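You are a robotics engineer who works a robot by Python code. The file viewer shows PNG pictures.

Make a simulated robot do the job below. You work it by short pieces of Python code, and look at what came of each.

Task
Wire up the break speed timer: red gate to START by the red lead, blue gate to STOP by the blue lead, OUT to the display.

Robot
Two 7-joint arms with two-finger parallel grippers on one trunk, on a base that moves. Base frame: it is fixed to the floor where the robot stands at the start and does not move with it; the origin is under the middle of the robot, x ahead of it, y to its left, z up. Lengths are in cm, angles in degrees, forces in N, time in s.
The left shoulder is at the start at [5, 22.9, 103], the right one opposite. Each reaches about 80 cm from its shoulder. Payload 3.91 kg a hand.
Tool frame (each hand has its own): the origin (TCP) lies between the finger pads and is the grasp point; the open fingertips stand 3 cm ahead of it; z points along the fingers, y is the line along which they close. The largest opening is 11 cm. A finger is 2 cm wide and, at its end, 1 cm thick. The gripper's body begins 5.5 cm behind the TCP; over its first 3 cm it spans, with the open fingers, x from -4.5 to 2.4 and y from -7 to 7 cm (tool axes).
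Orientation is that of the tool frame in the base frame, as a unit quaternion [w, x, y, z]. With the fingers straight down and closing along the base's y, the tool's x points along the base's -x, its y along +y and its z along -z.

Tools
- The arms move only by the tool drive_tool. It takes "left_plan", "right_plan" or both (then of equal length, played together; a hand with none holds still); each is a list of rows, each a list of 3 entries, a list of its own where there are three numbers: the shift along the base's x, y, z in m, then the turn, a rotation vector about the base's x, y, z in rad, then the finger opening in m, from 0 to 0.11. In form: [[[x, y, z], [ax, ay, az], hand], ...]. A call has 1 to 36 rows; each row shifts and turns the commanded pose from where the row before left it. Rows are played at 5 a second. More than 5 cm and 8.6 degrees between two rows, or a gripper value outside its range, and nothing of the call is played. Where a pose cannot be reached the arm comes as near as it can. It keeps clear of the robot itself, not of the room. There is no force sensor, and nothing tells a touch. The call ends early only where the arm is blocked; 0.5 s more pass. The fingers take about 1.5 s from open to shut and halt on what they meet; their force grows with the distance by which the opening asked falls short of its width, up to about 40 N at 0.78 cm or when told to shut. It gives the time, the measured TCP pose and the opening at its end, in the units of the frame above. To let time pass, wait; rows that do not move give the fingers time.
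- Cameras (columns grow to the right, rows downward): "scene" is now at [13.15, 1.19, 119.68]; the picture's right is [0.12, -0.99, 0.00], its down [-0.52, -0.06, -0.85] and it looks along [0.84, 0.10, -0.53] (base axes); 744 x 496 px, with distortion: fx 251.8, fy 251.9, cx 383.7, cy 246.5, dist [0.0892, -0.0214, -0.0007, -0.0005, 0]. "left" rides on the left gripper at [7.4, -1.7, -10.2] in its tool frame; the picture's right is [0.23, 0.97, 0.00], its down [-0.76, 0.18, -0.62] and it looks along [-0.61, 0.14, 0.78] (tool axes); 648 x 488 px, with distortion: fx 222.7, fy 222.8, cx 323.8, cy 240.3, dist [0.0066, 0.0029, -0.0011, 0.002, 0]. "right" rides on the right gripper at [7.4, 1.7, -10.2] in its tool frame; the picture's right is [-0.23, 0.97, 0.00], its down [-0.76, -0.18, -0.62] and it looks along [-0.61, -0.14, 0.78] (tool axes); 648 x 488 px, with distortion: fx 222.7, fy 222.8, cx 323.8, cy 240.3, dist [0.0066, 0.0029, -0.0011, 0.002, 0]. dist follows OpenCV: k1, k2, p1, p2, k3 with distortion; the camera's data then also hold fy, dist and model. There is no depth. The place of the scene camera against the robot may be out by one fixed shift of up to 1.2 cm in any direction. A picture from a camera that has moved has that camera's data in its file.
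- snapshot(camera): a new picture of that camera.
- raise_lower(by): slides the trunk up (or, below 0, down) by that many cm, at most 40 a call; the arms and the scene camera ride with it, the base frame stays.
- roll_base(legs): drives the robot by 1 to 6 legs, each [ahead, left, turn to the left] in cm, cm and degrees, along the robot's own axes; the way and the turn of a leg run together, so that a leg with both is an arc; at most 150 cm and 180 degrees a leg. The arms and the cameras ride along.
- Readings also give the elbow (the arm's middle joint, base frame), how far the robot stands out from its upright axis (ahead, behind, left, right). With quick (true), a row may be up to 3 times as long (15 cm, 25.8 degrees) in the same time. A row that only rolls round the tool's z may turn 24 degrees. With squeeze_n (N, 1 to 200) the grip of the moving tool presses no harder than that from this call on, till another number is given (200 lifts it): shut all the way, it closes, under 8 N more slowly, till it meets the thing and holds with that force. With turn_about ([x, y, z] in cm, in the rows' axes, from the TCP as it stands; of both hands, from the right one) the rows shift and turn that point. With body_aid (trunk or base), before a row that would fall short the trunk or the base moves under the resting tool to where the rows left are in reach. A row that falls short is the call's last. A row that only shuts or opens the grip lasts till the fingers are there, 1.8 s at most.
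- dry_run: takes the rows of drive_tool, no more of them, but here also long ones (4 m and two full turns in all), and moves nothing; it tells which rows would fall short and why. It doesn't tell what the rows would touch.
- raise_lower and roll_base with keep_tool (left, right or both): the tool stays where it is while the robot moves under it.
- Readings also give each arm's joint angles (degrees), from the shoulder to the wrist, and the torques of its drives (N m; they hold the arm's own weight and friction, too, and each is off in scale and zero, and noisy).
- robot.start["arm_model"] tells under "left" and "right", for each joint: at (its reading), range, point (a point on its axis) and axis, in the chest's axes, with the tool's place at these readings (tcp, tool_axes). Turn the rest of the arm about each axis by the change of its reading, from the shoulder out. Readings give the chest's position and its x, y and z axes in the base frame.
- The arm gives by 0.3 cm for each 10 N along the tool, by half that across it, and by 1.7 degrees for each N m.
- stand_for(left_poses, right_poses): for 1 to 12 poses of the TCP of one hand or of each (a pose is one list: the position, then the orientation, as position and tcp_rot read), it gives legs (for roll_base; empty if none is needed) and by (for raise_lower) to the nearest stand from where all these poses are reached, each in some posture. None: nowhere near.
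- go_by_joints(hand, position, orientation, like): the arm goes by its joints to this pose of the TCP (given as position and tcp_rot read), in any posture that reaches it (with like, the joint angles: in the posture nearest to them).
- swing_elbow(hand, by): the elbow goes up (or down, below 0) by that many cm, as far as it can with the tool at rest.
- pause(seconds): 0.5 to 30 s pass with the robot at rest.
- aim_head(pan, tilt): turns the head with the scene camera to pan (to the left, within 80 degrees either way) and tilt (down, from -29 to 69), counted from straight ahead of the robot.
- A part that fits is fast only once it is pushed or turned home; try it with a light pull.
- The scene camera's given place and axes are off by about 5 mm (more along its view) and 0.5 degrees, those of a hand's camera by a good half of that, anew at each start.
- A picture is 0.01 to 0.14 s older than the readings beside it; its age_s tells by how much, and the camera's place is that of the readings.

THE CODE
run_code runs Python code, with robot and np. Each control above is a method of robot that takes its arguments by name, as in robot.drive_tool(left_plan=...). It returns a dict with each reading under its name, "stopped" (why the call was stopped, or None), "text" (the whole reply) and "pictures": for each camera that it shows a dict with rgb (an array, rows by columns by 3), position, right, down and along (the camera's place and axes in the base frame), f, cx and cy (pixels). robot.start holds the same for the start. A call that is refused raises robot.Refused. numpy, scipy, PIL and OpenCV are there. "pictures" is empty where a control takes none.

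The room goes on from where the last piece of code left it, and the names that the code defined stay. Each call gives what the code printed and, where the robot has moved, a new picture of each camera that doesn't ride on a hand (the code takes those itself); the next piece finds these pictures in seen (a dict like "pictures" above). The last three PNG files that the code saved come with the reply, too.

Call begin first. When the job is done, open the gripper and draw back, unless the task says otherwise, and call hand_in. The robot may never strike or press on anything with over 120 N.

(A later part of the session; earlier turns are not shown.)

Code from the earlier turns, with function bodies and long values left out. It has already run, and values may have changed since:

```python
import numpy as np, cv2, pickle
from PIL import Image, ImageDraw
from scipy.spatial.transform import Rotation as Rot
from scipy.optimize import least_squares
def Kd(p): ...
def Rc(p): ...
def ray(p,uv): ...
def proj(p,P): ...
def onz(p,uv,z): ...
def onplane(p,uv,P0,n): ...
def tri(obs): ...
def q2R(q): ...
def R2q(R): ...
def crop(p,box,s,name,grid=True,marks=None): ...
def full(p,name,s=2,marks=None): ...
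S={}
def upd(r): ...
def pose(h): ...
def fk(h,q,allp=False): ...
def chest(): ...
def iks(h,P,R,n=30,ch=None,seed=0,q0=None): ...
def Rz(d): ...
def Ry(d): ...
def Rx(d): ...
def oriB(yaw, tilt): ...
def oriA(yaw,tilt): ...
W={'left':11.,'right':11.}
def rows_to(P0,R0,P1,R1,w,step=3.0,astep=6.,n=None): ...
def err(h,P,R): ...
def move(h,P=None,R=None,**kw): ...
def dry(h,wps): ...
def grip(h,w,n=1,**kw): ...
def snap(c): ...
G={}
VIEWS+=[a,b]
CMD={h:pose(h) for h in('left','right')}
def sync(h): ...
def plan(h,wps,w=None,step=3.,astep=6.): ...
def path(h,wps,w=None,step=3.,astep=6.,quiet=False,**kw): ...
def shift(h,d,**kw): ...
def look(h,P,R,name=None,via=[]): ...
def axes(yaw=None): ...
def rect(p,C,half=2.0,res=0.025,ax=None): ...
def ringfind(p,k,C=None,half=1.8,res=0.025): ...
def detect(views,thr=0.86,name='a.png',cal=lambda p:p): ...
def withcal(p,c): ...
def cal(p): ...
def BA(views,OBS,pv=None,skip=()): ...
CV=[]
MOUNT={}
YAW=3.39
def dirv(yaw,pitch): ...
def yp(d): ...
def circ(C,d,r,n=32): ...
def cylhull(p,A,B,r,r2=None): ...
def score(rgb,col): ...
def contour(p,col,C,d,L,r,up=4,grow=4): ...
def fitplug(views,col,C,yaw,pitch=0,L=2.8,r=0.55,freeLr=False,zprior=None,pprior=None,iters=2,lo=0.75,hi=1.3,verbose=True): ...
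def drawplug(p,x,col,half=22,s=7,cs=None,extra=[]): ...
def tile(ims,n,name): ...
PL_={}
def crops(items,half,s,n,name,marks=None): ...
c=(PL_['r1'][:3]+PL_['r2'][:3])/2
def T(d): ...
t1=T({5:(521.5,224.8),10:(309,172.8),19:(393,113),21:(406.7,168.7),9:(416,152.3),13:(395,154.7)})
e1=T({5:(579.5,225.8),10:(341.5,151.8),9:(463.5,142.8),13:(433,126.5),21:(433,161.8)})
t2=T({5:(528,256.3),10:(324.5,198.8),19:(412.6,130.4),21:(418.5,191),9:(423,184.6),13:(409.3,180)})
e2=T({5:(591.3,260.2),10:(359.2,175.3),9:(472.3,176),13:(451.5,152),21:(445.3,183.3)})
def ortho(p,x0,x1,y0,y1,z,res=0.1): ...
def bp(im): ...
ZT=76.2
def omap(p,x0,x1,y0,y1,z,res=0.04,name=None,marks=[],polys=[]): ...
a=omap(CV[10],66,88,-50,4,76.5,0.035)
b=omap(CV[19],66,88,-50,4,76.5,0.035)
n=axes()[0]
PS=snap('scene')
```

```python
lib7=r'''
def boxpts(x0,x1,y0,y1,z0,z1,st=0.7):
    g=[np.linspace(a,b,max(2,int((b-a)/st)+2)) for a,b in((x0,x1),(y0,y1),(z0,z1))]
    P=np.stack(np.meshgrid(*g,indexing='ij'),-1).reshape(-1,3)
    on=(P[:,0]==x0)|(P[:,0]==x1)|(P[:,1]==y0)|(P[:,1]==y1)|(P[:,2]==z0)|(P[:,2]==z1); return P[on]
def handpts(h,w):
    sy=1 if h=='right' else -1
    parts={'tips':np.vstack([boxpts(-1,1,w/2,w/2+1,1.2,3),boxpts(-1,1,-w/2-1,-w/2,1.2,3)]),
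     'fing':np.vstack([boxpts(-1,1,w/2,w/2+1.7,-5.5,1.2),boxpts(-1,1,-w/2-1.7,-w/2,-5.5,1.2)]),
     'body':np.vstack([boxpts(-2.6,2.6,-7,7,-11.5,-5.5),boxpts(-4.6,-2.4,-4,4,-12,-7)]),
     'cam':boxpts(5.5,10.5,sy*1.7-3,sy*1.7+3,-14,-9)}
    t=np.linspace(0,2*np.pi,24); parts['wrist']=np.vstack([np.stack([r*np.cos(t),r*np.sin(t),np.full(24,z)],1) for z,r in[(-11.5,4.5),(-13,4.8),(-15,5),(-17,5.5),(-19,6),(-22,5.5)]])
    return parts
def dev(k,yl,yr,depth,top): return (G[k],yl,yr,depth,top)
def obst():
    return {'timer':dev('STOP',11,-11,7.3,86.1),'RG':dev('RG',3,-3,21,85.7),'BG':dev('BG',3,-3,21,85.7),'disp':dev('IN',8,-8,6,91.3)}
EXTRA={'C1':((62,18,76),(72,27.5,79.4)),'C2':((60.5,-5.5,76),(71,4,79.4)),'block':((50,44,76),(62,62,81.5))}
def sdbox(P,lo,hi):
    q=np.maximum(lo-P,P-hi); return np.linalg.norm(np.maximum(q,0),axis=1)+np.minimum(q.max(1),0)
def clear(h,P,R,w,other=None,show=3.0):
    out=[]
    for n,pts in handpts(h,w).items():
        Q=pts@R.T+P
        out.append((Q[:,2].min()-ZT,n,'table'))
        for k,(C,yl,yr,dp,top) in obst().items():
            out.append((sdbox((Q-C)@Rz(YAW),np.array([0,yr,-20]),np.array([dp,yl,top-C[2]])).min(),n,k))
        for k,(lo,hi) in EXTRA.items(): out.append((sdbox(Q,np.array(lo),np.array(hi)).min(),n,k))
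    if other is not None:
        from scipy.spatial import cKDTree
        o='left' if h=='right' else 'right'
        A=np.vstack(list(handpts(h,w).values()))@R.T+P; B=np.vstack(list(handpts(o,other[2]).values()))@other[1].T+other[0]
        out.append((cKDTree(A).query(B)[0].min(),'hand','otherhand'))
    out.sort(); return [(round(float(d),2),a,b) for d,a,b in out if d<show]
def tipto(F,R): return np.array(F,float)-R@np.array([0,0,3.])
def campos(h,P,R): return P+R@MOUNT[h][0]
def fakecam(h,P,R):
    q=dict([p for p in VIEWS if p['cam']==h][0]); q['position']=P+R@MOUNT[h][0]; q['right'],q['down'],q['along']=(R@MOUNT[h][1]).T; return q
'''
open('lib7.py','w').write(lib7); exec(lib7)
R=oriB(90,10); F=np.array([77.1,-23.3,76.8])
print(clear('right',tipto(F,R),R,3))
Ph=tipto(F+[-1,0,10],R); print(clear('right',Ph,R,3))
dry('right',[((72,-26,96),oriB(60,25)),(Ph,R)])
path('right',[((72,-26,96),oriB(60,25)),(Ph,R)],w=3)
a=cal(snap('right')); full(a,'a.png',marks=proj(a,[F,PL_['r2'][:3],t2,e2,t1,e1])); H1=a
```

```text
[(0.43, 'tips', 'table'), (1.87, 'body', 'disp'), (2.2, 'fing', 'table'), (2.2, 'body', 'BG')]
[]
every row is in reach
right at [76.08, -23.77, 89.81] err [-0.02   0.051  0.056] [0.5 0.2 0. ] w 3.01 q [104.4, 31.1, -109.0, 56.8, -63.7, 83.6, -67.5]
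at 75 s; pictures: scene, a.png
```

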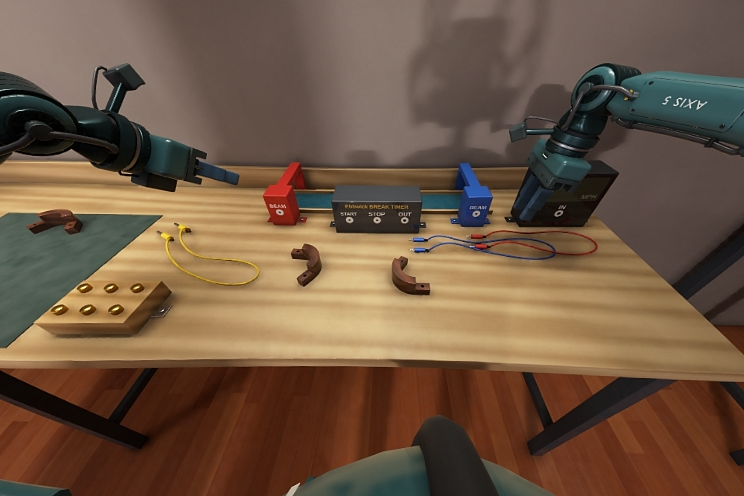

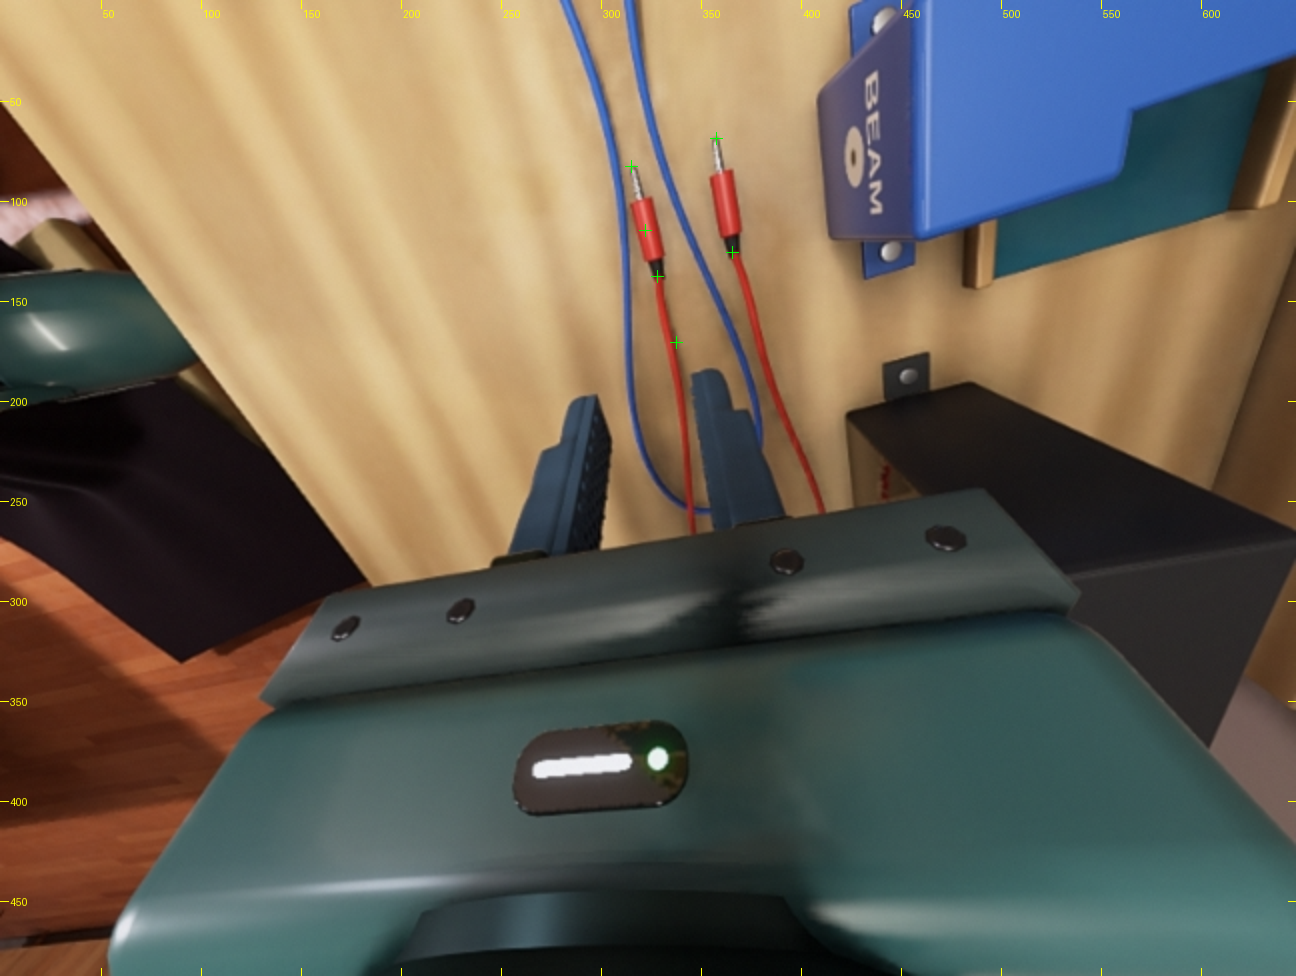

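```python
def toolof(p):
    # tool pose implied by a calibrated hand picture
    m,M=MOUNT[p['cam']]; R=Rc(p)@M.T; return p['position']-R@m,R
Pt,Rt=toolof(H1)
cor=[Pt+Rt@np.array([x_,y_,3.]) for x_ in(1,-1) for y_ in(-2.5,-1.5,1.5,2.5)]
crop(H1,(260,160,400,260),10,'a.png',marks=proj(H1,cor))
def cabscore(views,P,col):
    s=0
    for p in views:
        uv=proj(p,P).astype(np.float32); sc=cv2.GaussianBlur(score(p['rgb'],col),(0,0),0.8)
        s=s+cv2.remap(sc,uv[None,:,0],uv[None,:,1],cv2.INTER_LINEAR)[0]
    return s
for y_ in(-21,-22,-23,-24,-25,-27):
    X,Z=np.meshgrid(np.arange(75.5,78.6,.05),np.arange(76,79,.05)); P=np.stack([X.ravel(),np.full(X.size,y_),Z.ravel()],1)
    s=cabscore([H1,CV[10],CV[13],CV[9]],P,'red'); print(P[s.argmax()],s.max())
```

```text
[ 76.75 -21.    77.65] 2.306591
[ 76.8  -22.    78.05] 1.9611923
[ 76.85 -23.    78.25] 1.8504517
[ 76.85 -24.    78.35] 2.0899646
[ 76.8 -25.   78.4] 2.203332
[ 76.7 -27.   78. ] 2.229109
at 75 s; pictures: a.png
```

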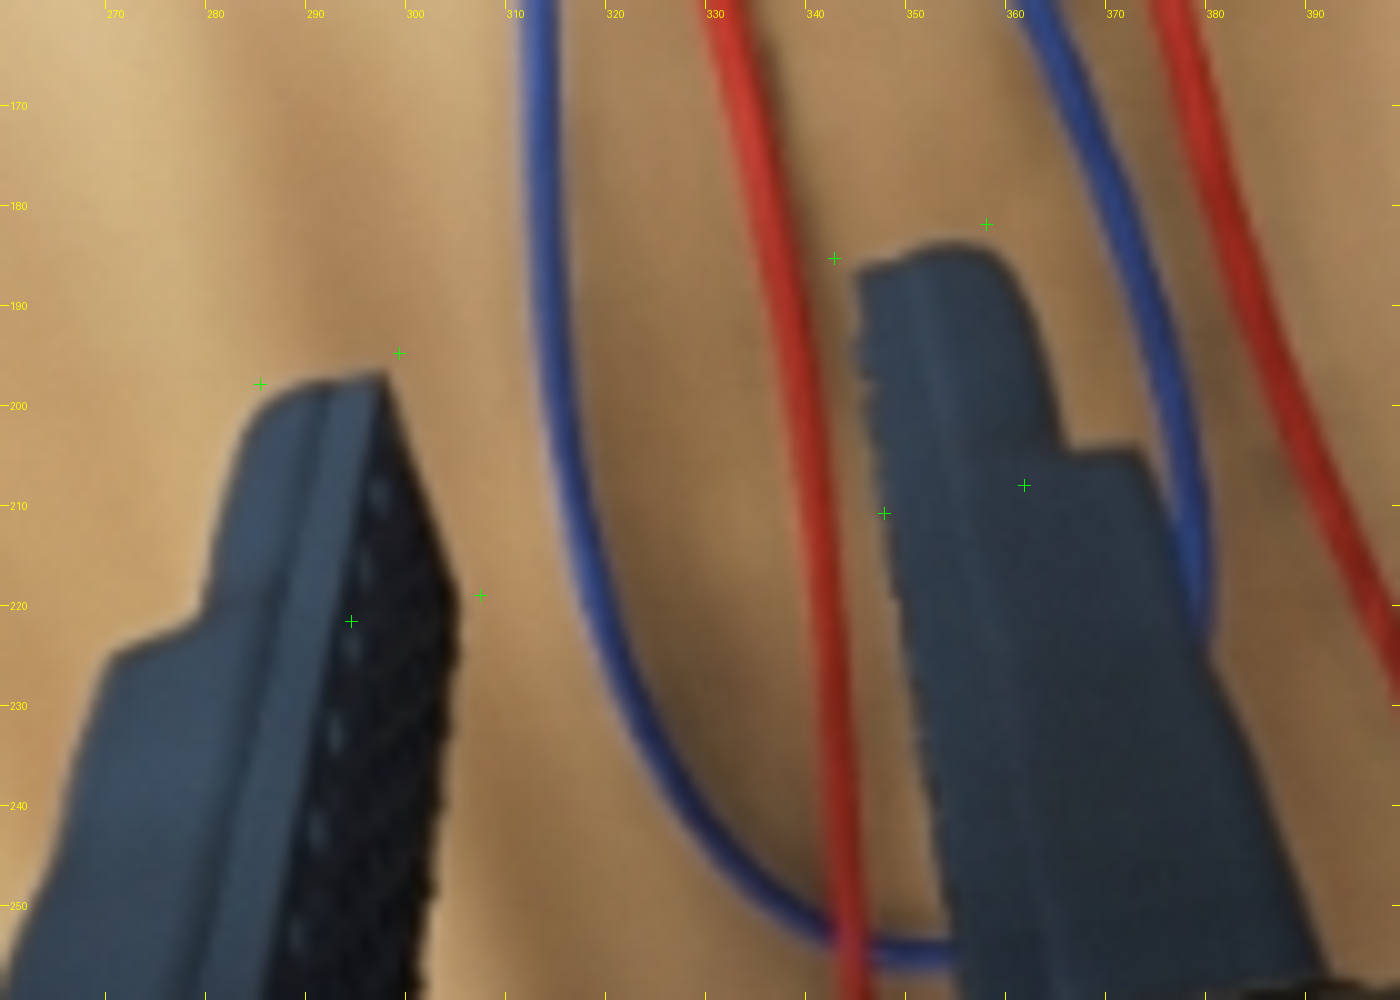

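```python
R=oriB(90,10); F=np.array([76.85,-23.0,77.2])
print(clear('right',tipto(F,R),R,2.4))
path('right',[(tipto(F+[0,0,5],R),R)],w=2.4)
path('right',[(tipto(F,R),R)],step=1.2)
a=cal(snap('right')); crop(a,(220,60,440,270),4,'a.png')
grip('right',0.1)
a=cal(snap('right')); crop(a,(220,60,440,270),4,'b.png')
```

```text
[(0.83, 'tips', 'table'), (2.14, 'body', 'BG'), (2.24, 'body', 'disp'), (2.6, 'fing', 'table')]
right at [76.9, -23.54, 85.19] err [ 0.05  -0.019  0.036] [ 0.5 -0.3  0.1] w 2.44 q [99.5, 30.2, -109.2, 55.6, -65.3, 78.9, -68.6]
right at [76.8, -23.51, 80.17] err [-0.05   0.011  0.016] [ 0.6 -0.2  0.1] w 2.44 q [94.5, 29.8, -109.5, 55.1, -66.8, 74.2, -69.4]
right width 0.27
at 78 s; pictures: scene, a.png, b.png
```

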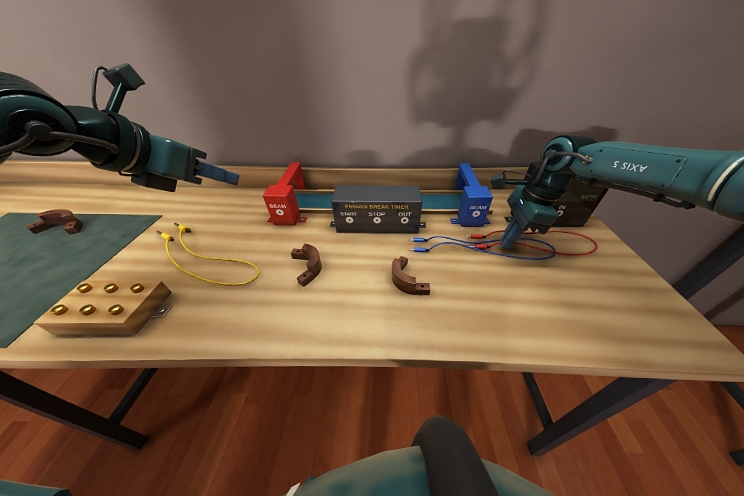

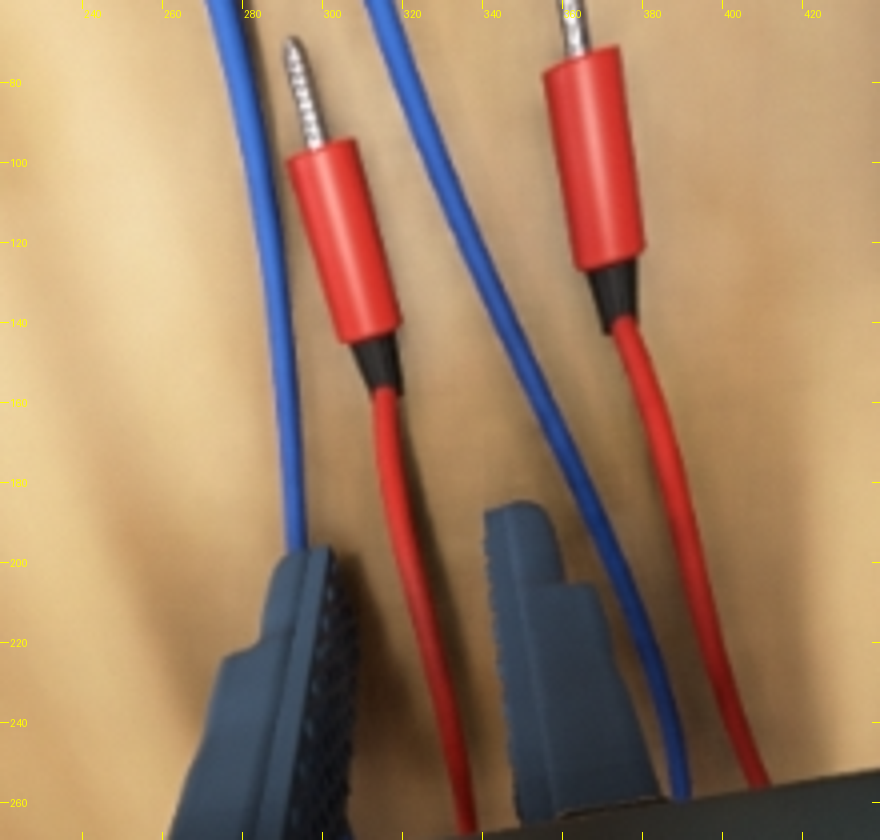

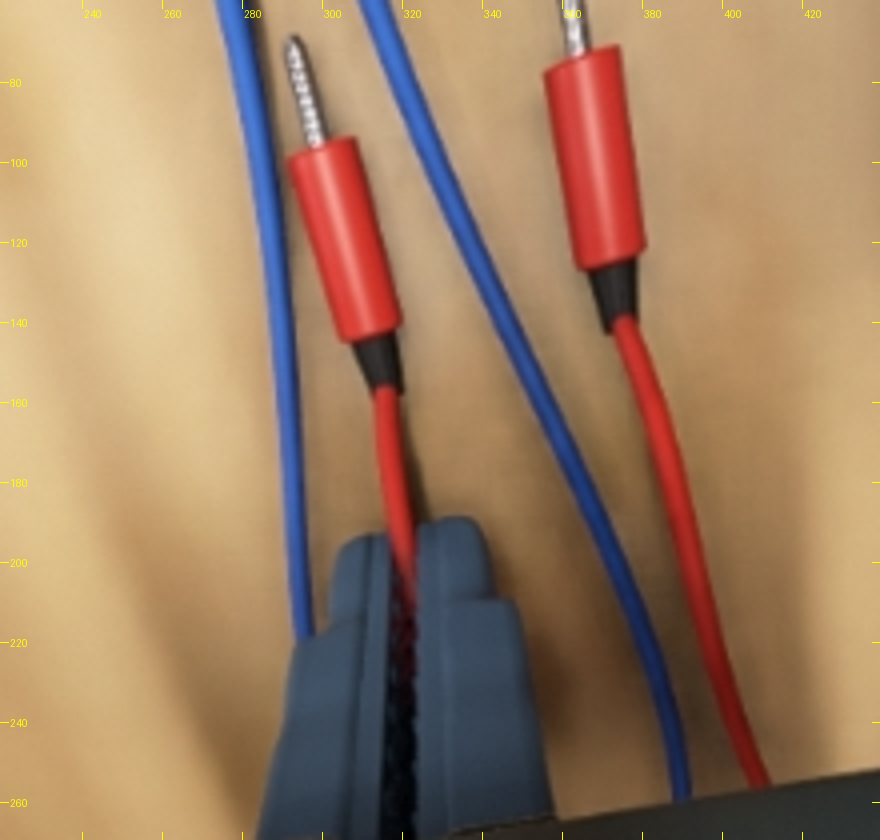

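```python
H2=a
shift('right',(0,0,7),step=1.2)
a=cal(snap('right')); full(a,'a.png')
PS=snap('scene'); crop(PS,(390,170,620,290),6,'b.png')
```

```text
right at [76.89, -23.48, 87.39] err [0.04  0.041 0.236] [ 0.4 -0.2  0.1] w 0.27 q [102.1, 29.9, -110.7, 55.4, -63.3, 80.1, -68.7]
at 79 s; pictures: scene, a.png, b.png
```

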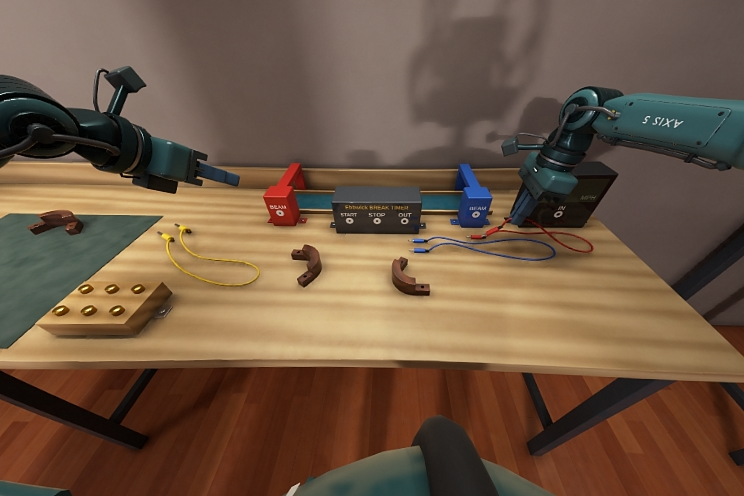

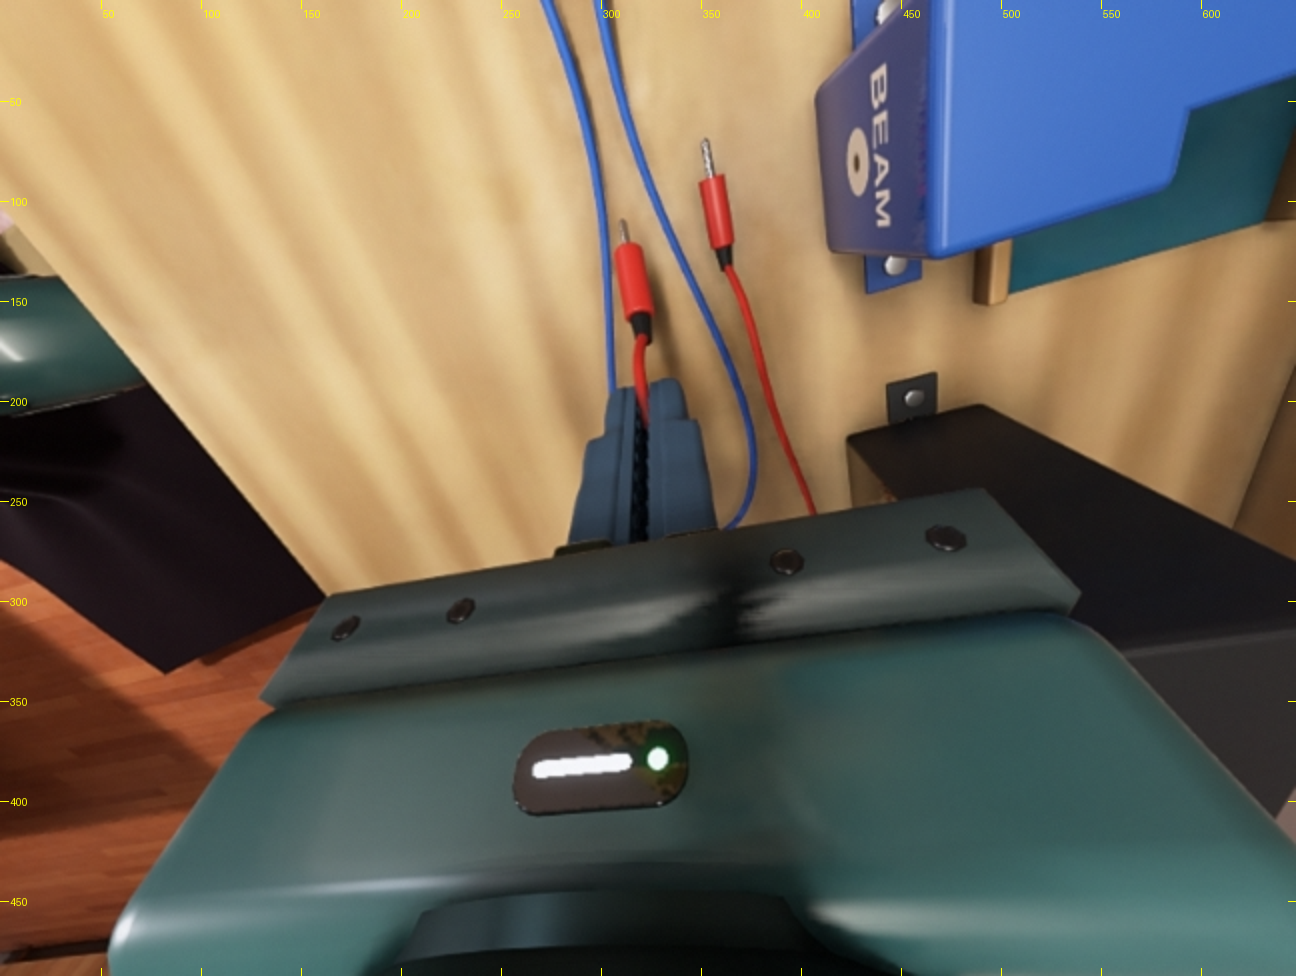

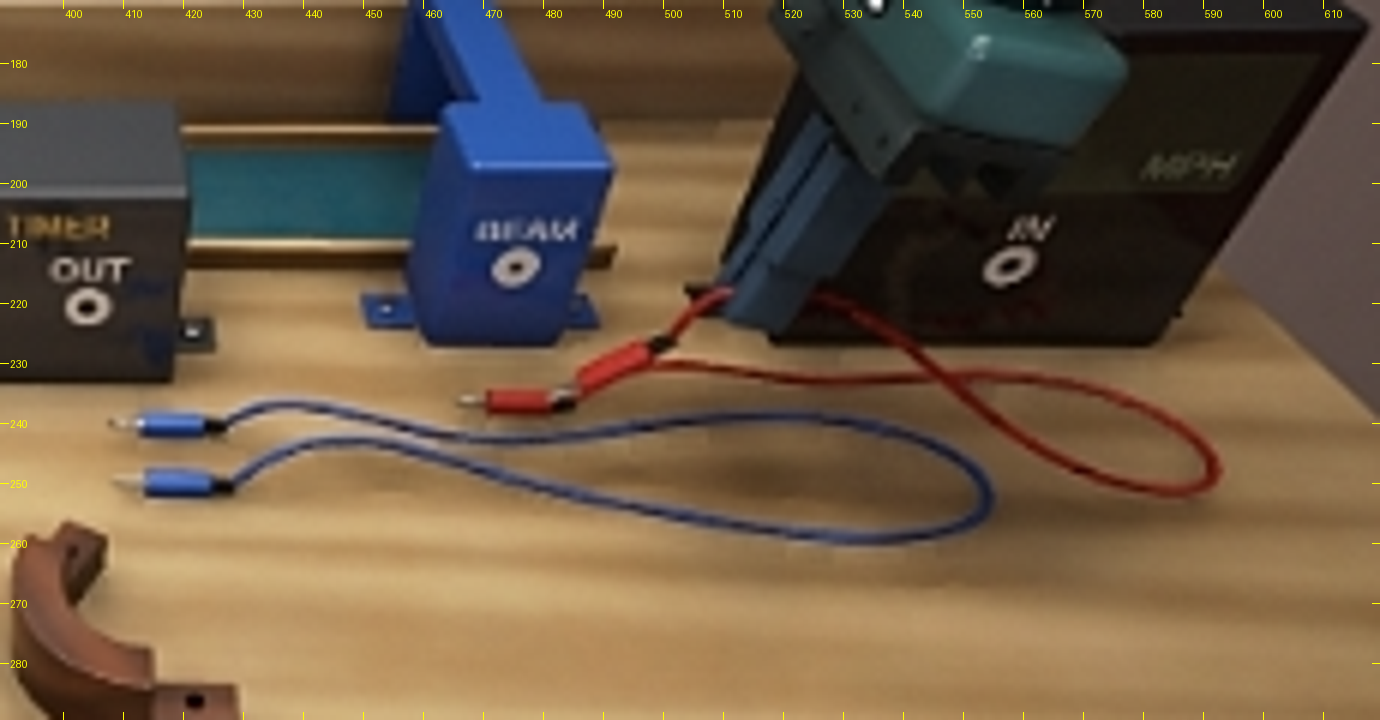

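```python
R=oriB(90,10)
path('right',[(tipto((68.5,-20,84.2),R),R)],step=1.5)
path('right',[(tipto((68.5,-21,77.2),R),R)],step=1.0)
grip('right',2.4)
shift('right',(0,3,5),step=1.5)
upd(robot.pause(seconds=0.5))
a=cal(snap('right')); full(a,'a.png'); H3=a
```

```text
right at [68.4, -20.48, 87.2] err [-0.1    0.041  0.046] [0.4 0.3 0.1] w 0.27 q [107.6, 41.1, -111.9, 85.6, -67.7, 74.7, -50.9]
right at [68.61, -21.47, 80.1] err [ 0.11   0.051 -0.054] [0.4 0.3 0.2] w 0.27 q [100.0, 41.6, -113.5, 84.7, -72.0, 67.8, -52.7]
right width 2.33
right at [68.58, -18.38, 85.26] err [0.08  0.141 0.106] [0.4 0.3 0.1] w 2.33 q [106.0, 38.2, -112.7, 85.4, -68.2, 71.8, -48.9]
at 86 s; pictures: scene, a.png
```

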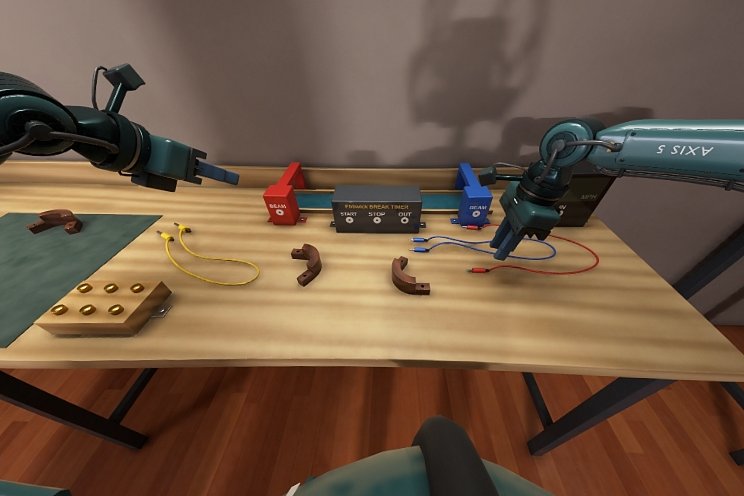

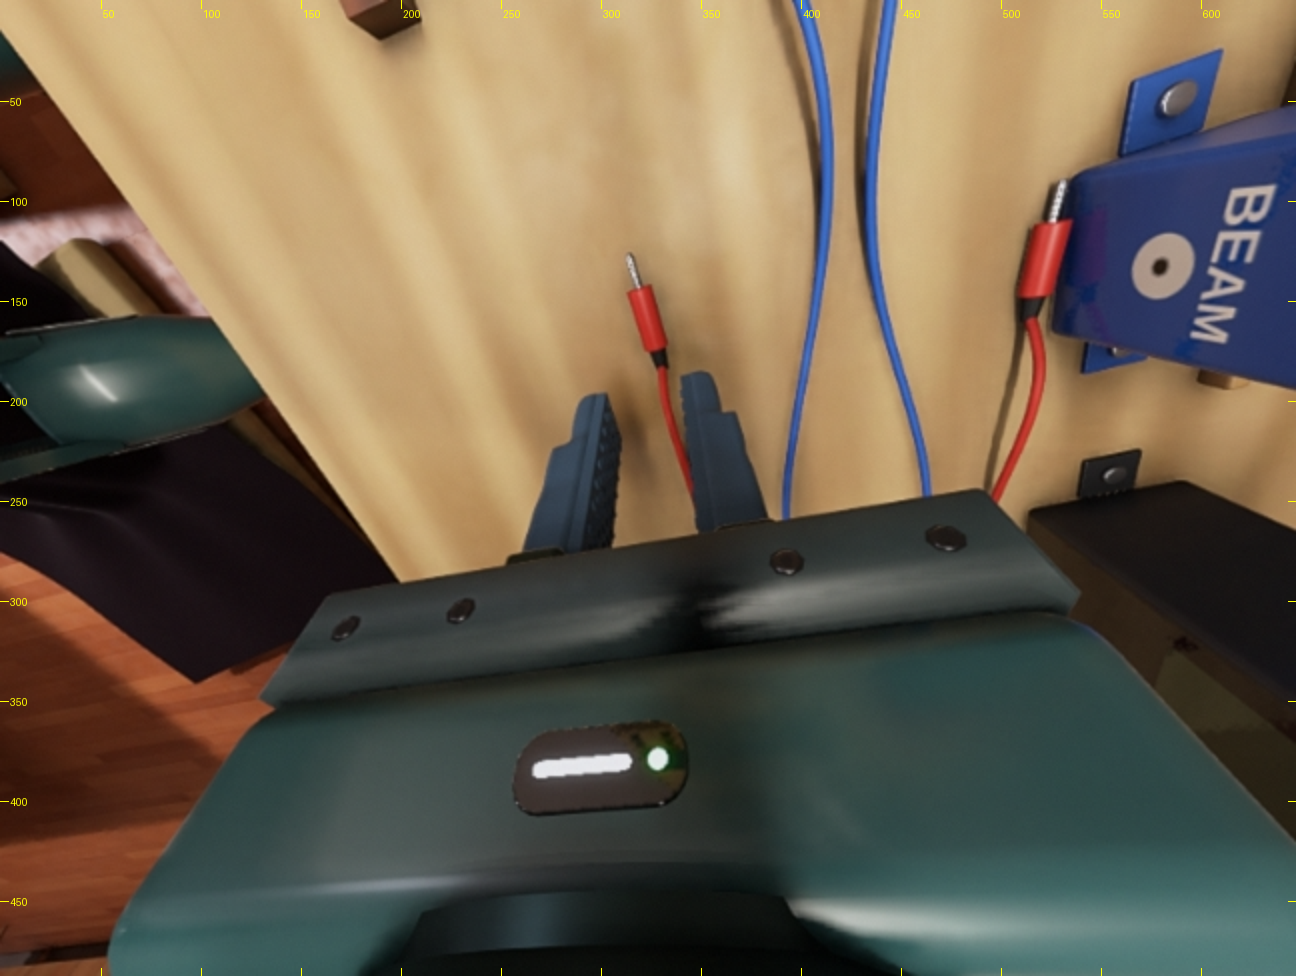

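```python
lib8=r'''
from scipy.ndimage import map_coordinates
DIM={'red':dict(L=2.5,r=0.49,pl=1.4,pr=0.175,bl=0.85,br0=0.36,br1=0.24),'yellow':dict(L=2.8,r=0.7,pl=3.0,pr=0.32,bl=0.9,br0=0.45,br1=0.3)}
DIM['blue']=DIM['red']
def inpoly(eq,uv,m=0): return np.max(uv@eq[:,:2].T+eq[:,2],1)<m
def occl(p,hands):
    eqs=[]
    for (P,R,w) in hands:
        for s in(1,-1):
            for b in [(-1.0,1.0,w/2,w/2+1.15,1.2,3),(-1.05,1.05,w/2,w/2+1.75,-5.5,1.25)]:
                Q=np.array([[x,s*y,z] for x in b[:2] for y in b[2:4] for z in b[4:]])
                eqs.append((Q.min(0),Q.max(0),P,R))
        eqs.append((np.array([-2.6,-7,-12]),np.array([2.5,7,-5.5]),P,R))
    return eqs
def hidden(p,X,boxes,m=0.06):
    o=np.array(p['position']); hid=np.zeros(len(X),bool)
    for lo,hi,P,R in boxes:
        a=(o-P)@R; b=(X-P)@R; d=b-a; d[np.abs(d)<1e-9]=1e-9
        t1=(lo-m-a)/d; t2=(hi+m-a)/d; tn=np.minimum(t1,t2).max(1); tf=np.maximum(t1,t2).min(1)
        hid|=(tn<tf)&(tf>0)&(tn<1.08)
    return hid
def sil(p,x,D):
    # silhouette sample points (3D), 3D outward directions and part labels
    C=x[:3]; d=dirv(x[3],x[4]); o=np.array(p['position']); F=C+d*D['L']/2; B=C-d*D['L']/2
    v=o-C; vp=v-(v@d)*d; dist=np.linalg.norm(vp); e1=vp/dist; e2=np.cross(d,e1)
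    P=[];N=[];K=[]
    def side(A,Bb,r0,r1,n,k,m=0.12):
        for s in(1,-1):
            for t in np.linspace(m,1-m,n):
                r=r0+(r1-r0)*t; c=r/dist; nn=c*e1+s*np.sqrt(1-c*c)*e2; P.append(A+(Bb-A)*t+r*nn); N.append(nn); K.append(k)
    side(B,F,D['r'],D['r'],12,0,0.06)
    side(F,F+d*(D['pl']-D['pr']*1.6),D['pr'],D['pr'],int(D['pl']*5),1,0.1)
    side(B,B-d*D['bl'],D['br0'],D['br1'],3,2,0.25)
    for E,s in((F,1),(B,-1)):
        faces=((o-E)@d*s>0)
        for a in np.radians([-65,-50,-35,-18,0,18,35,50,65]):
            nn=(-1 if faces else 1)*np.cos(a)*e1+np.sin(a)*e2; P.append(E+D['r']*nn); N.append(d*s); K.append(3)
    Tc=F+d*(D['pl']-D['pr']); w=(o-Tc)/np.linalg.norm(o-Tc); a1=d-(d@w)*w; a1/=np.linalg.norm(a1)
    for a in np.radians([-25,0,25]):
        nn=np.cos(a)*a1+np.sin(a)*e2; P.append(Tc+D['pr']*nn); N.append(nn); K.append(4)
    return np.array(P),np.array(N),np.array(K)
def edges(p,x,D,rng,hands=(),parts=(0,1,2,3,4),mask=None):
    P,N,K=sil(p,x,D); uv=proj(p,P); C=x[:3]; d=dirv(x[3],x[4])
    n=proj(p,P+0.02*N)-uv
    # normal of the rim arcs from their tangents
    for E in(0,1):
        idx=np.where(K==3)[0][9*E:9*E+9]; tg=np.gradient(uv[idx],axis=0); nn=np.stack([tg[:,1],-tg[:,0]],1)
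        cen=proj(p,C); nn*=np.sign(((uv[idx]-cen)*nn).sum(1))[:,None]; n[idx]=nn
    n/=np.linalg.norm(n,axis=1)[:,None]+1e-12
    ok=np.isin(K,parts); h,w=p['rgb'].shape[:2]
    ok&=(uv[:,0]>5)&(uv[:,0]<w-5)&(uv[:,1]>5)&(uv[:,1]<h-5)
    _,eq=cylhull(p,C-d*D['L']/2,C+d*D['L']/2,D['r']); ok&=~(inpoly(eq,uv,1.2)&np.isin(K,(1,2,4)))
    F=C+d*D['L']/2; B=C-d*D['L']/2
    _,e1=cylhull(p,F,F+d*D['pl'],D['pr']); _,e2=cylhull(p,B,B-d*D['bl'],D['br0'],D['br1'])
    o=np.array(p['position'])
    if (o-F)@d>0: ok&=~(inpoly(e1,uv,1.0)&(K==3))
    if (o-B)@d<0: ok&=~(inpoly(e2,uv,1.0)&(K==3))
    if hands: ok&=~hidden(p,P,occl(p,hands))
    if mask is not None: ok&=mask(P)
    if 'lab' not in p: p['lab']=cv2.cvtColor(p['rgb'].astype(np.float32)/255,cv2.COLOR_RGB2Lab)
    t=np.arange(-rng-.75,rng+.76,.125); Q=uv[:,None,:]+t[None,:,None]*n[:,None,:]
    I=cv2.remap(p['lab'],Q[...,0].astype(np.float32),Q[...,1].astype(np.float32),cv2.INTER_CUBIC)
    g=I[:,12:]-I[:,:-12]; tt=t[6:-6]
    mag=np.sqrt((g**2*np.array([1.,.6,.6])).sum(2))
    chrom=np.sqrt((g**2*np.array([.35,1.,1.])).sum(2))
    mag=np.where(np.isin(K,(0,3))[:,None],chrom,mag)
    j=(mag*np.exp(-.5*(tt/(rng*1.2))**2)).argmax(1)
    off=np.zeros(len(j))
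    for i in range(len(j)):
        a=j[i]
        while 0<a<len(tt)-1 and (mag[i,a+1]>mag[i,a] or mag[i,a-1]>mag[i,a]): a+=1 if mag[i,a+1]>mag[i,a] else -1
        if a==0 or a==len(tt)-1 or mag[i,a]<5: ok[i]=False
        off[i]=tt[a]
    return np.where(ok)[0],uv+off[:,None]*n,n,K
def efit(views,col,x0,hands=None,rngs=(3,2,1.5,1.2),prior=None,free=(),parts=(0,1,2,3,4),mask=None,verbose=True,extra=None):
    D=dict(DIM[col]); x=np.array(list(x0[:5])+[D[k] for k in free],float)
    def DD(x): 
        E=dict(D); E.update({k:x[5+i] for i,k in enumerate(free)}); return E
    for rng in rngs:
        E=[edges(p,x,DD(x),rng,hands[i] if hands else (),parts,mask) for i,p in enumerate(views)]
        def f(x):
            res=[]
            for p,(ix,q,n,K) in zip(views,E):
                P,_,_=sil(p,x,DD(x)); res.append((((proj(p,P)-q)*n).sum(1)*np.where(K==0,1,.7))[ix])
            if prior is not None: res.append(prior(x))
            res.append((x[:5]-x0[:5])*np.array([.3,.3,.3,.02,.02]))
            return np.concatenate(res)
        s=least_squares(f,x,loss='soft_l1',f_scale=0.3,x_scale=[.1,.1,.1,2,2]+[.05]*len(free),max_nfev=20); x=s.x
    sd=np.sqrt(np.diag(np.linalg.pinv(s.jac.T@s.jac)))*0.3
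    if verbose: print(col,'n',[len(e[0]) for e in E],'x',x,'sd',sd,'med',np.median(np.abs(s.fun)).round(2))
    return x,E,DD(x)
def show(p,x,D,E=None,half=30,s=7,extra=[],center=None):
    C=x[:3]; d=dirv(x[3],x[4]); uv=proj(p,C+d*0.5 if center is None else center); u,v=int(round(uv[0])),int(round(uv[1])); box=[u-half,v-half,u+half,v+half]
    im=crop(p,box,s,None,grid=False); Dr=ImageDraw.Draw(im); T=lambda u:[tuple(v) for v in (np.atleast_2d(u)-box[:2]+.5)*s]
    F=C+d*D['L']/2; B=C-d*D['L']/2
    for A,Bb,r,r2 in [(B,F,D['r'],None),(F,F+d*D['pl'],D['pr'],None),(B,B-d*D['bl'],D['br0'],D['br1'])]:
        poly,_=cylhull(p,A,Bb,r,r2); Dr.line(T(np.vstack([poly,poly[:1]])),fill=(0,255,0))
    if E is not None:
        for q in T(E[1][E[0]]): Dr.ellipse([q[0]-1,q[1]-1,q[0]+1,q[1]+1],fill=(255,255,255))
    for e in extra: uu=proj(p,e); Dr.line(T(np.vstack([uu,uu[:1]])),fill=(0,255,255))
    return np.array(im)
'''
open('lib8.py','w').write(lib8); exec(lib8)
vs=[CV[5],CV[9],CV[10],CV[13],CV[19],CV[21],H1,H2]
d0=(t1-e1)/np.linalg.norm(t1-e1)
xx,E,D=efit(vs,'red',np.array([*(t1-d0*2.65),*yp(d0)]),free=('L','r','pl','pr','bl','br0','br1'))
tile([show(p,xx,D,e,45,5) for p,e in zip(vs,E)],4,'a.png')
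vs=[CV[i] for i in(5,6,9,10,11,14,18,19,22)][:8]
xx,E,D=efit(vs,'blue',np.array([78.21,-2.9,76.72,93,0]),free=('L','r','pl','pr','br0','br1'))
tile([show(p,xx,D,e,32,7) for p,e in zip(vs,E)],4,'b.png')
```

```text
Traceback (most recent call last):
  File "code27", line 107, in <module>
    xx,E,D=efit(vs,'red',np.array([*(t1-d0*2.65),*yp(d0)]),free=('L','r','pl','pr','bl','br0','br1'))
           ~~~~^^^^^^^^^^^^^^^^^^^^^^^^^^^^^^^^^^^^^^^^^^^^^^^^^^^^^^^^^^^^^^^^^^^^^^^^^^^^^^^^^^^^^^
ValueError: operands could not be broadcast together with shapes (63,2) (65,2)
at 86 s; pictures: none, as the robot has not moved
```

```python
lib8=lib8.replace("int(D['pl']*5)","(7 if D['pl']<2.2 else 14)"); open('lib8.py','w').write(lib8); exec(lib8)
vs=[CV[5],CV[9],CV[10],CV[13],CV[19],CV[21],H1,H2]
d0=(t1-e1)/np.linalg.norm(t1-e1)
xx,E,D=efit(vs,'red',np.array([*(t1-d0*2.65),*yp(d0)]),free=('L','r','pl','pr','br0','br1'))
tile([show(p,xx,D,e,45,5) for p,e in zip(vs,E)],4,'a.png')
vs=[CV[i] for i in(5,6,9,10,11,14,18,19,22)][:8]
xx,E,D=efit(vs,'blue',np.array([78.21,-2.9,76.72,93,0]),free=('L','r','pl','pr','br0','br1'))
tile([show(p,xx,D,e,32,7) for p,e in zip(vs,E)],4,'b.png')
```

```text
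red n [57, 58, 62, 62, 50, 53, 54, 61] x [ 80.619 -17.644  76.601  91.841  -2.873   2.535   0.536   1.425  -0.004   0.396   0.278] sd [0.005 0.006 0.01  0.196 0.462 0.012 0.003 0.012 0.005 0.024 0.022] med 0.23
blue n [61, 57, 53, 50, 44, 52, 51, 54] x [78.268 -2.876 76.596 94.257  1.484  2.573  0.539  1.263 -0.001  0.389  0.298] sd [0.008 0.007 0.014 0.352 0.625 0.016 0.003 0.021 0.009 0.046 0.032] med 0.19
at 86 s; pictures: a.png, b.png
```

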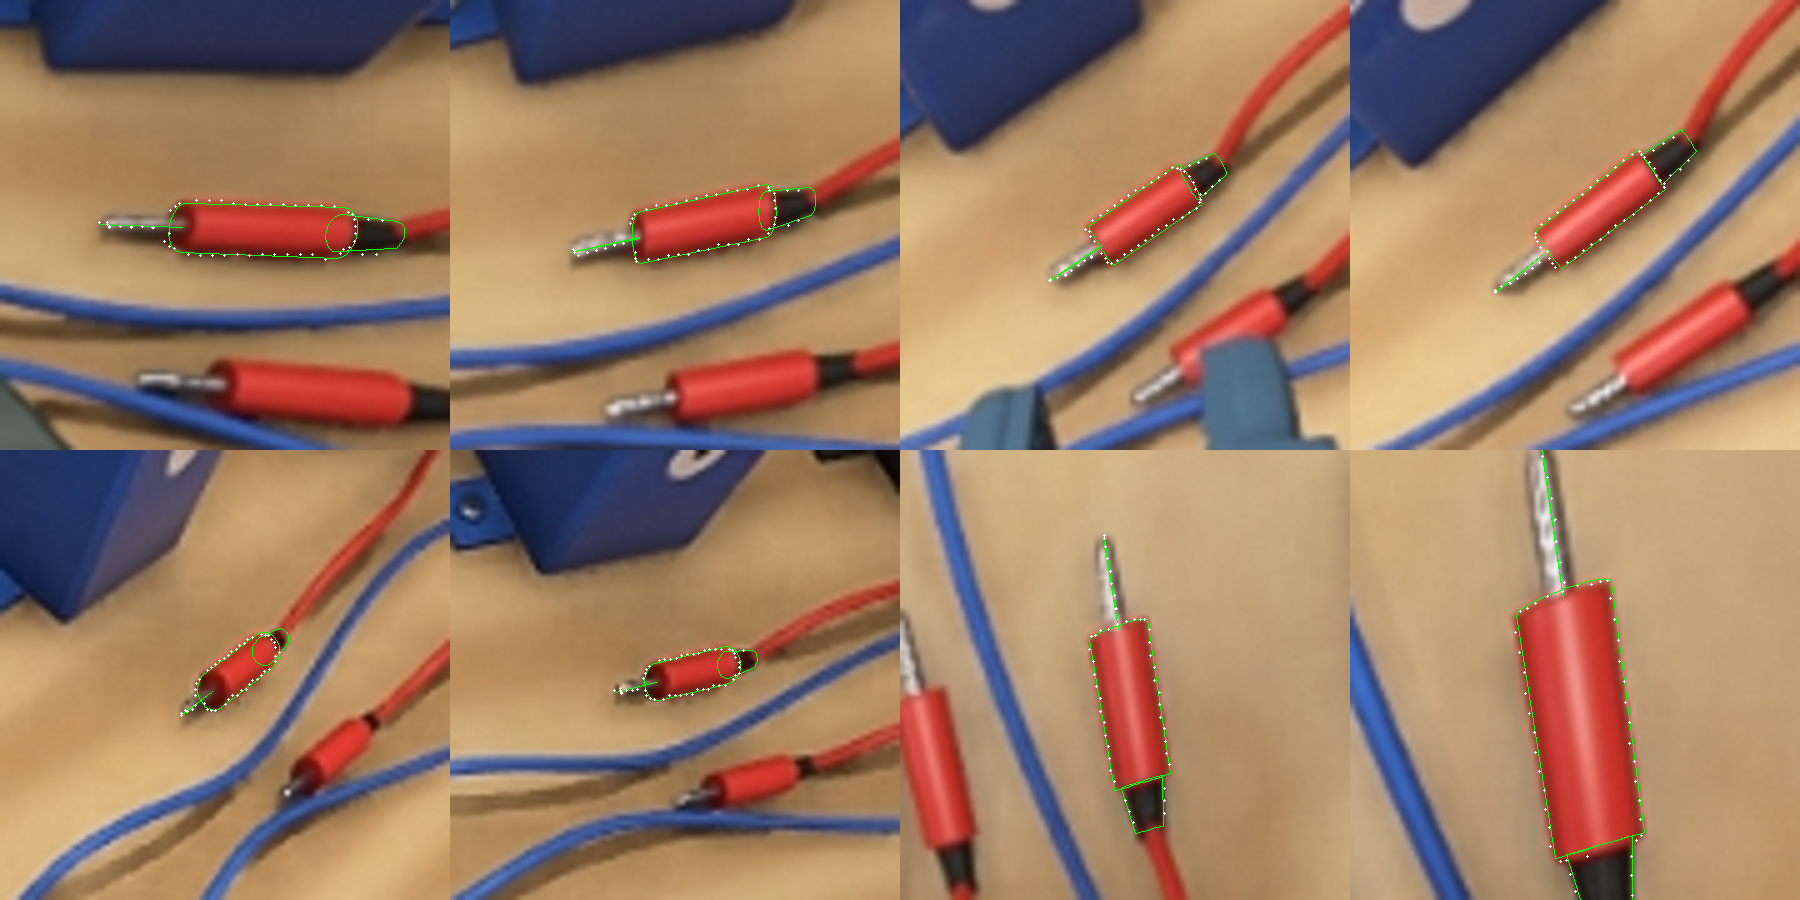

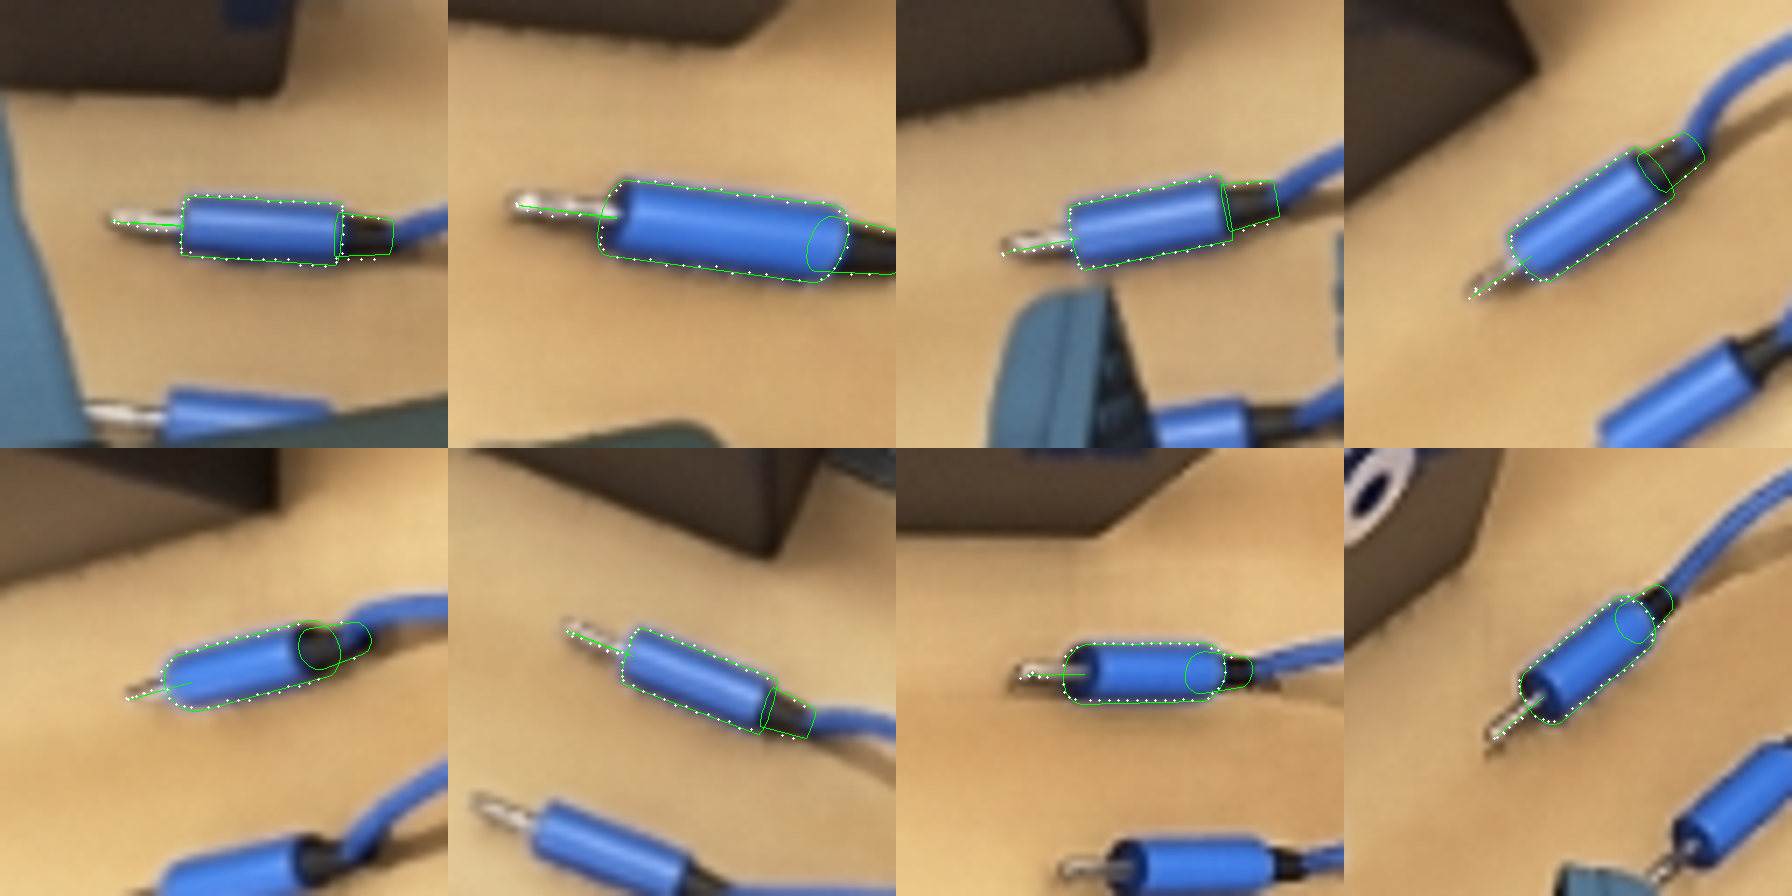

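```python
ZT=76.06
DIM['red'].update(L=2.56,r=0.54,pl=1.45,br0=0.39,br1=0.27)
def ontable(p,col,uv_front,uv_back,name=None,half=35):
    zc=ZT+DIM[col]['r']; A=onz(p,uv_front,zc); B=onz(p,uv_back,zc)
    x0=np.array([*((A+B)/2),*yp(A-B)])
    x,E,D=efit([p],col,x0,prior=lambda x:np.array([(x[2]-zc)*100,x[4]*3]),parts=(0,2,3),hands=[[(*toolof(p),W[p['cam']])]])
    if name: Image.fromarray(show(p,x,D,E[0],half,8)).save(name)
    return x
xr=ontable(H3,'red',(319.5,144),(326,174),'a.png')
def graspose(x,tilt,back=0.1,gap=0.06):
    R=oriB(x[3],tilt); F=x[:3]-dirv(x[3],0)*back; F[2]=ZT+gap+np.sin(np.radians(tilt))*1.0
    return tipto(F,R),R
Pg,Rg=graspose(xr,15); print(Pg,clear('right',Pg,Rg,2.4))
path('right',[(Pg+[0,0,2.5],Rg)],step=1.5)
PLo,RLo=np.array([71,2,88.]),oriB(-95,62)
print(clear('left',PLo,RLo,2,other=(Pg,Rg,2.4),show=6), proj(fakecam('left',PLo,RLo),xr[:3]))
dry('left',[((70,20,95),oriB(-60,55)),(PLo,RLo)])
```

```text
red n [45] x [ 68.684 -15.799  76.6    94.486  -0.001] sd [0.006 0.011 0.003 0.396 0.1  ] med 0.12
[ 68.753 -16.673  79.277] [(0.06, 'tips', 'table'), (1.8, 'fing', 'table')]
right at [68.85, -16.72, 81.71] err [ 0.097 -0.047 -0.067] [ 0.2 -0.   0. ] w 2.33 q [100.0, 37.3, -111.0, 83.5, -67.3, 67.2, -55.1]
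[(3.03, 'body', 'timer')] [326.358 148.858]
every row is in reach
at 87 s; pictures: scene, a.png
```

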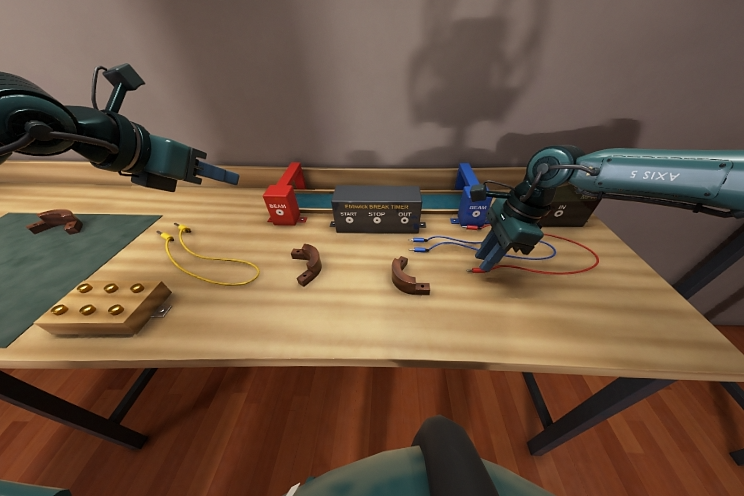

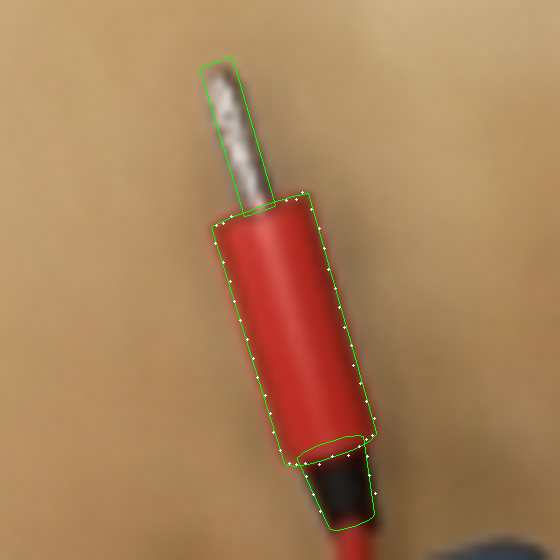

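```python
def refit_table(h,col,x,name=None,half=45):
    p=cal(snap(h)); zc=ZT+DIM[col]['r']
    x2,E,D=efit([p],col,x,prior=lambda x:np.array([(x[2]-zc)*100,x[4]*3]),parts=(0,2,3),hands=[[(*toolof(p),S[h+'_width'])]],rngs=(5,3,2,1.5))
    im=show(p,x2,D,E[0],half,6)
    if name: Image.fromarray(im).save(name)
    return x2,p,im
def bias(h,p):
    P,R=toolof(p); e=P-CMD[h][0]; er=np.degrees(Rot.from_matrix(R@CMD[h][1].T).as_rotvec()); print(h,'cam-implied minus commanded',e,er.round(2)); return e
xr2,p,im1=refit_table('right','red',xr); e=bias('right',p)
Pg,Rg=graspose(xr2,15)
path('right',[(Pg-e*0.7,Rg)],step=0.6)
print(S['right_joint torques'])
xr3,p,im2=refit_table('right','red',xr2); bias('right',p)
Pt,Rt=toolof(p); print('plug in tool',Rt.T@(xr3[:3]-Pt),Rt.T@dirv(xr3[3],xr3[4]))
tile([im1,im2],2,'a.png')
```

```text
red n [43] x [ 68.694 -15.674  76.6    94.475   0.001] sd [0.006 0.01  0.003 0.407 0.1  ] med 0.14
right cam-implied minus commanded [-0.036  0.177 -0.143] [ 0.22  0.11 -0.06]
right at [68.92, -16.6, 79.32] err [ 0.133  0.072 -0.056] [ 0.2 -0.   0. ] w 2.33 q [97.4, 36.9, -111.5, 82.8, -68.7, 64.8, -55.5]
[15.94, -1.25, 6.01, -1.13, 0.11, -0.23, -0.04]
red n [43] x [ 68.77  -15.811  76.6    94.346   0.003] sd [0.005 0.01  0.003 0.354 0.1  ] med 0.1
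right cam-implied minus commanded [0.056 0.109 0.01 ] [ 0.15 -0.04  0.02]
plug in tool [ 0.001 -0.017  2.887] [0.965 0.003 0.261]
at 88 s; pictures: scene, a.png
```

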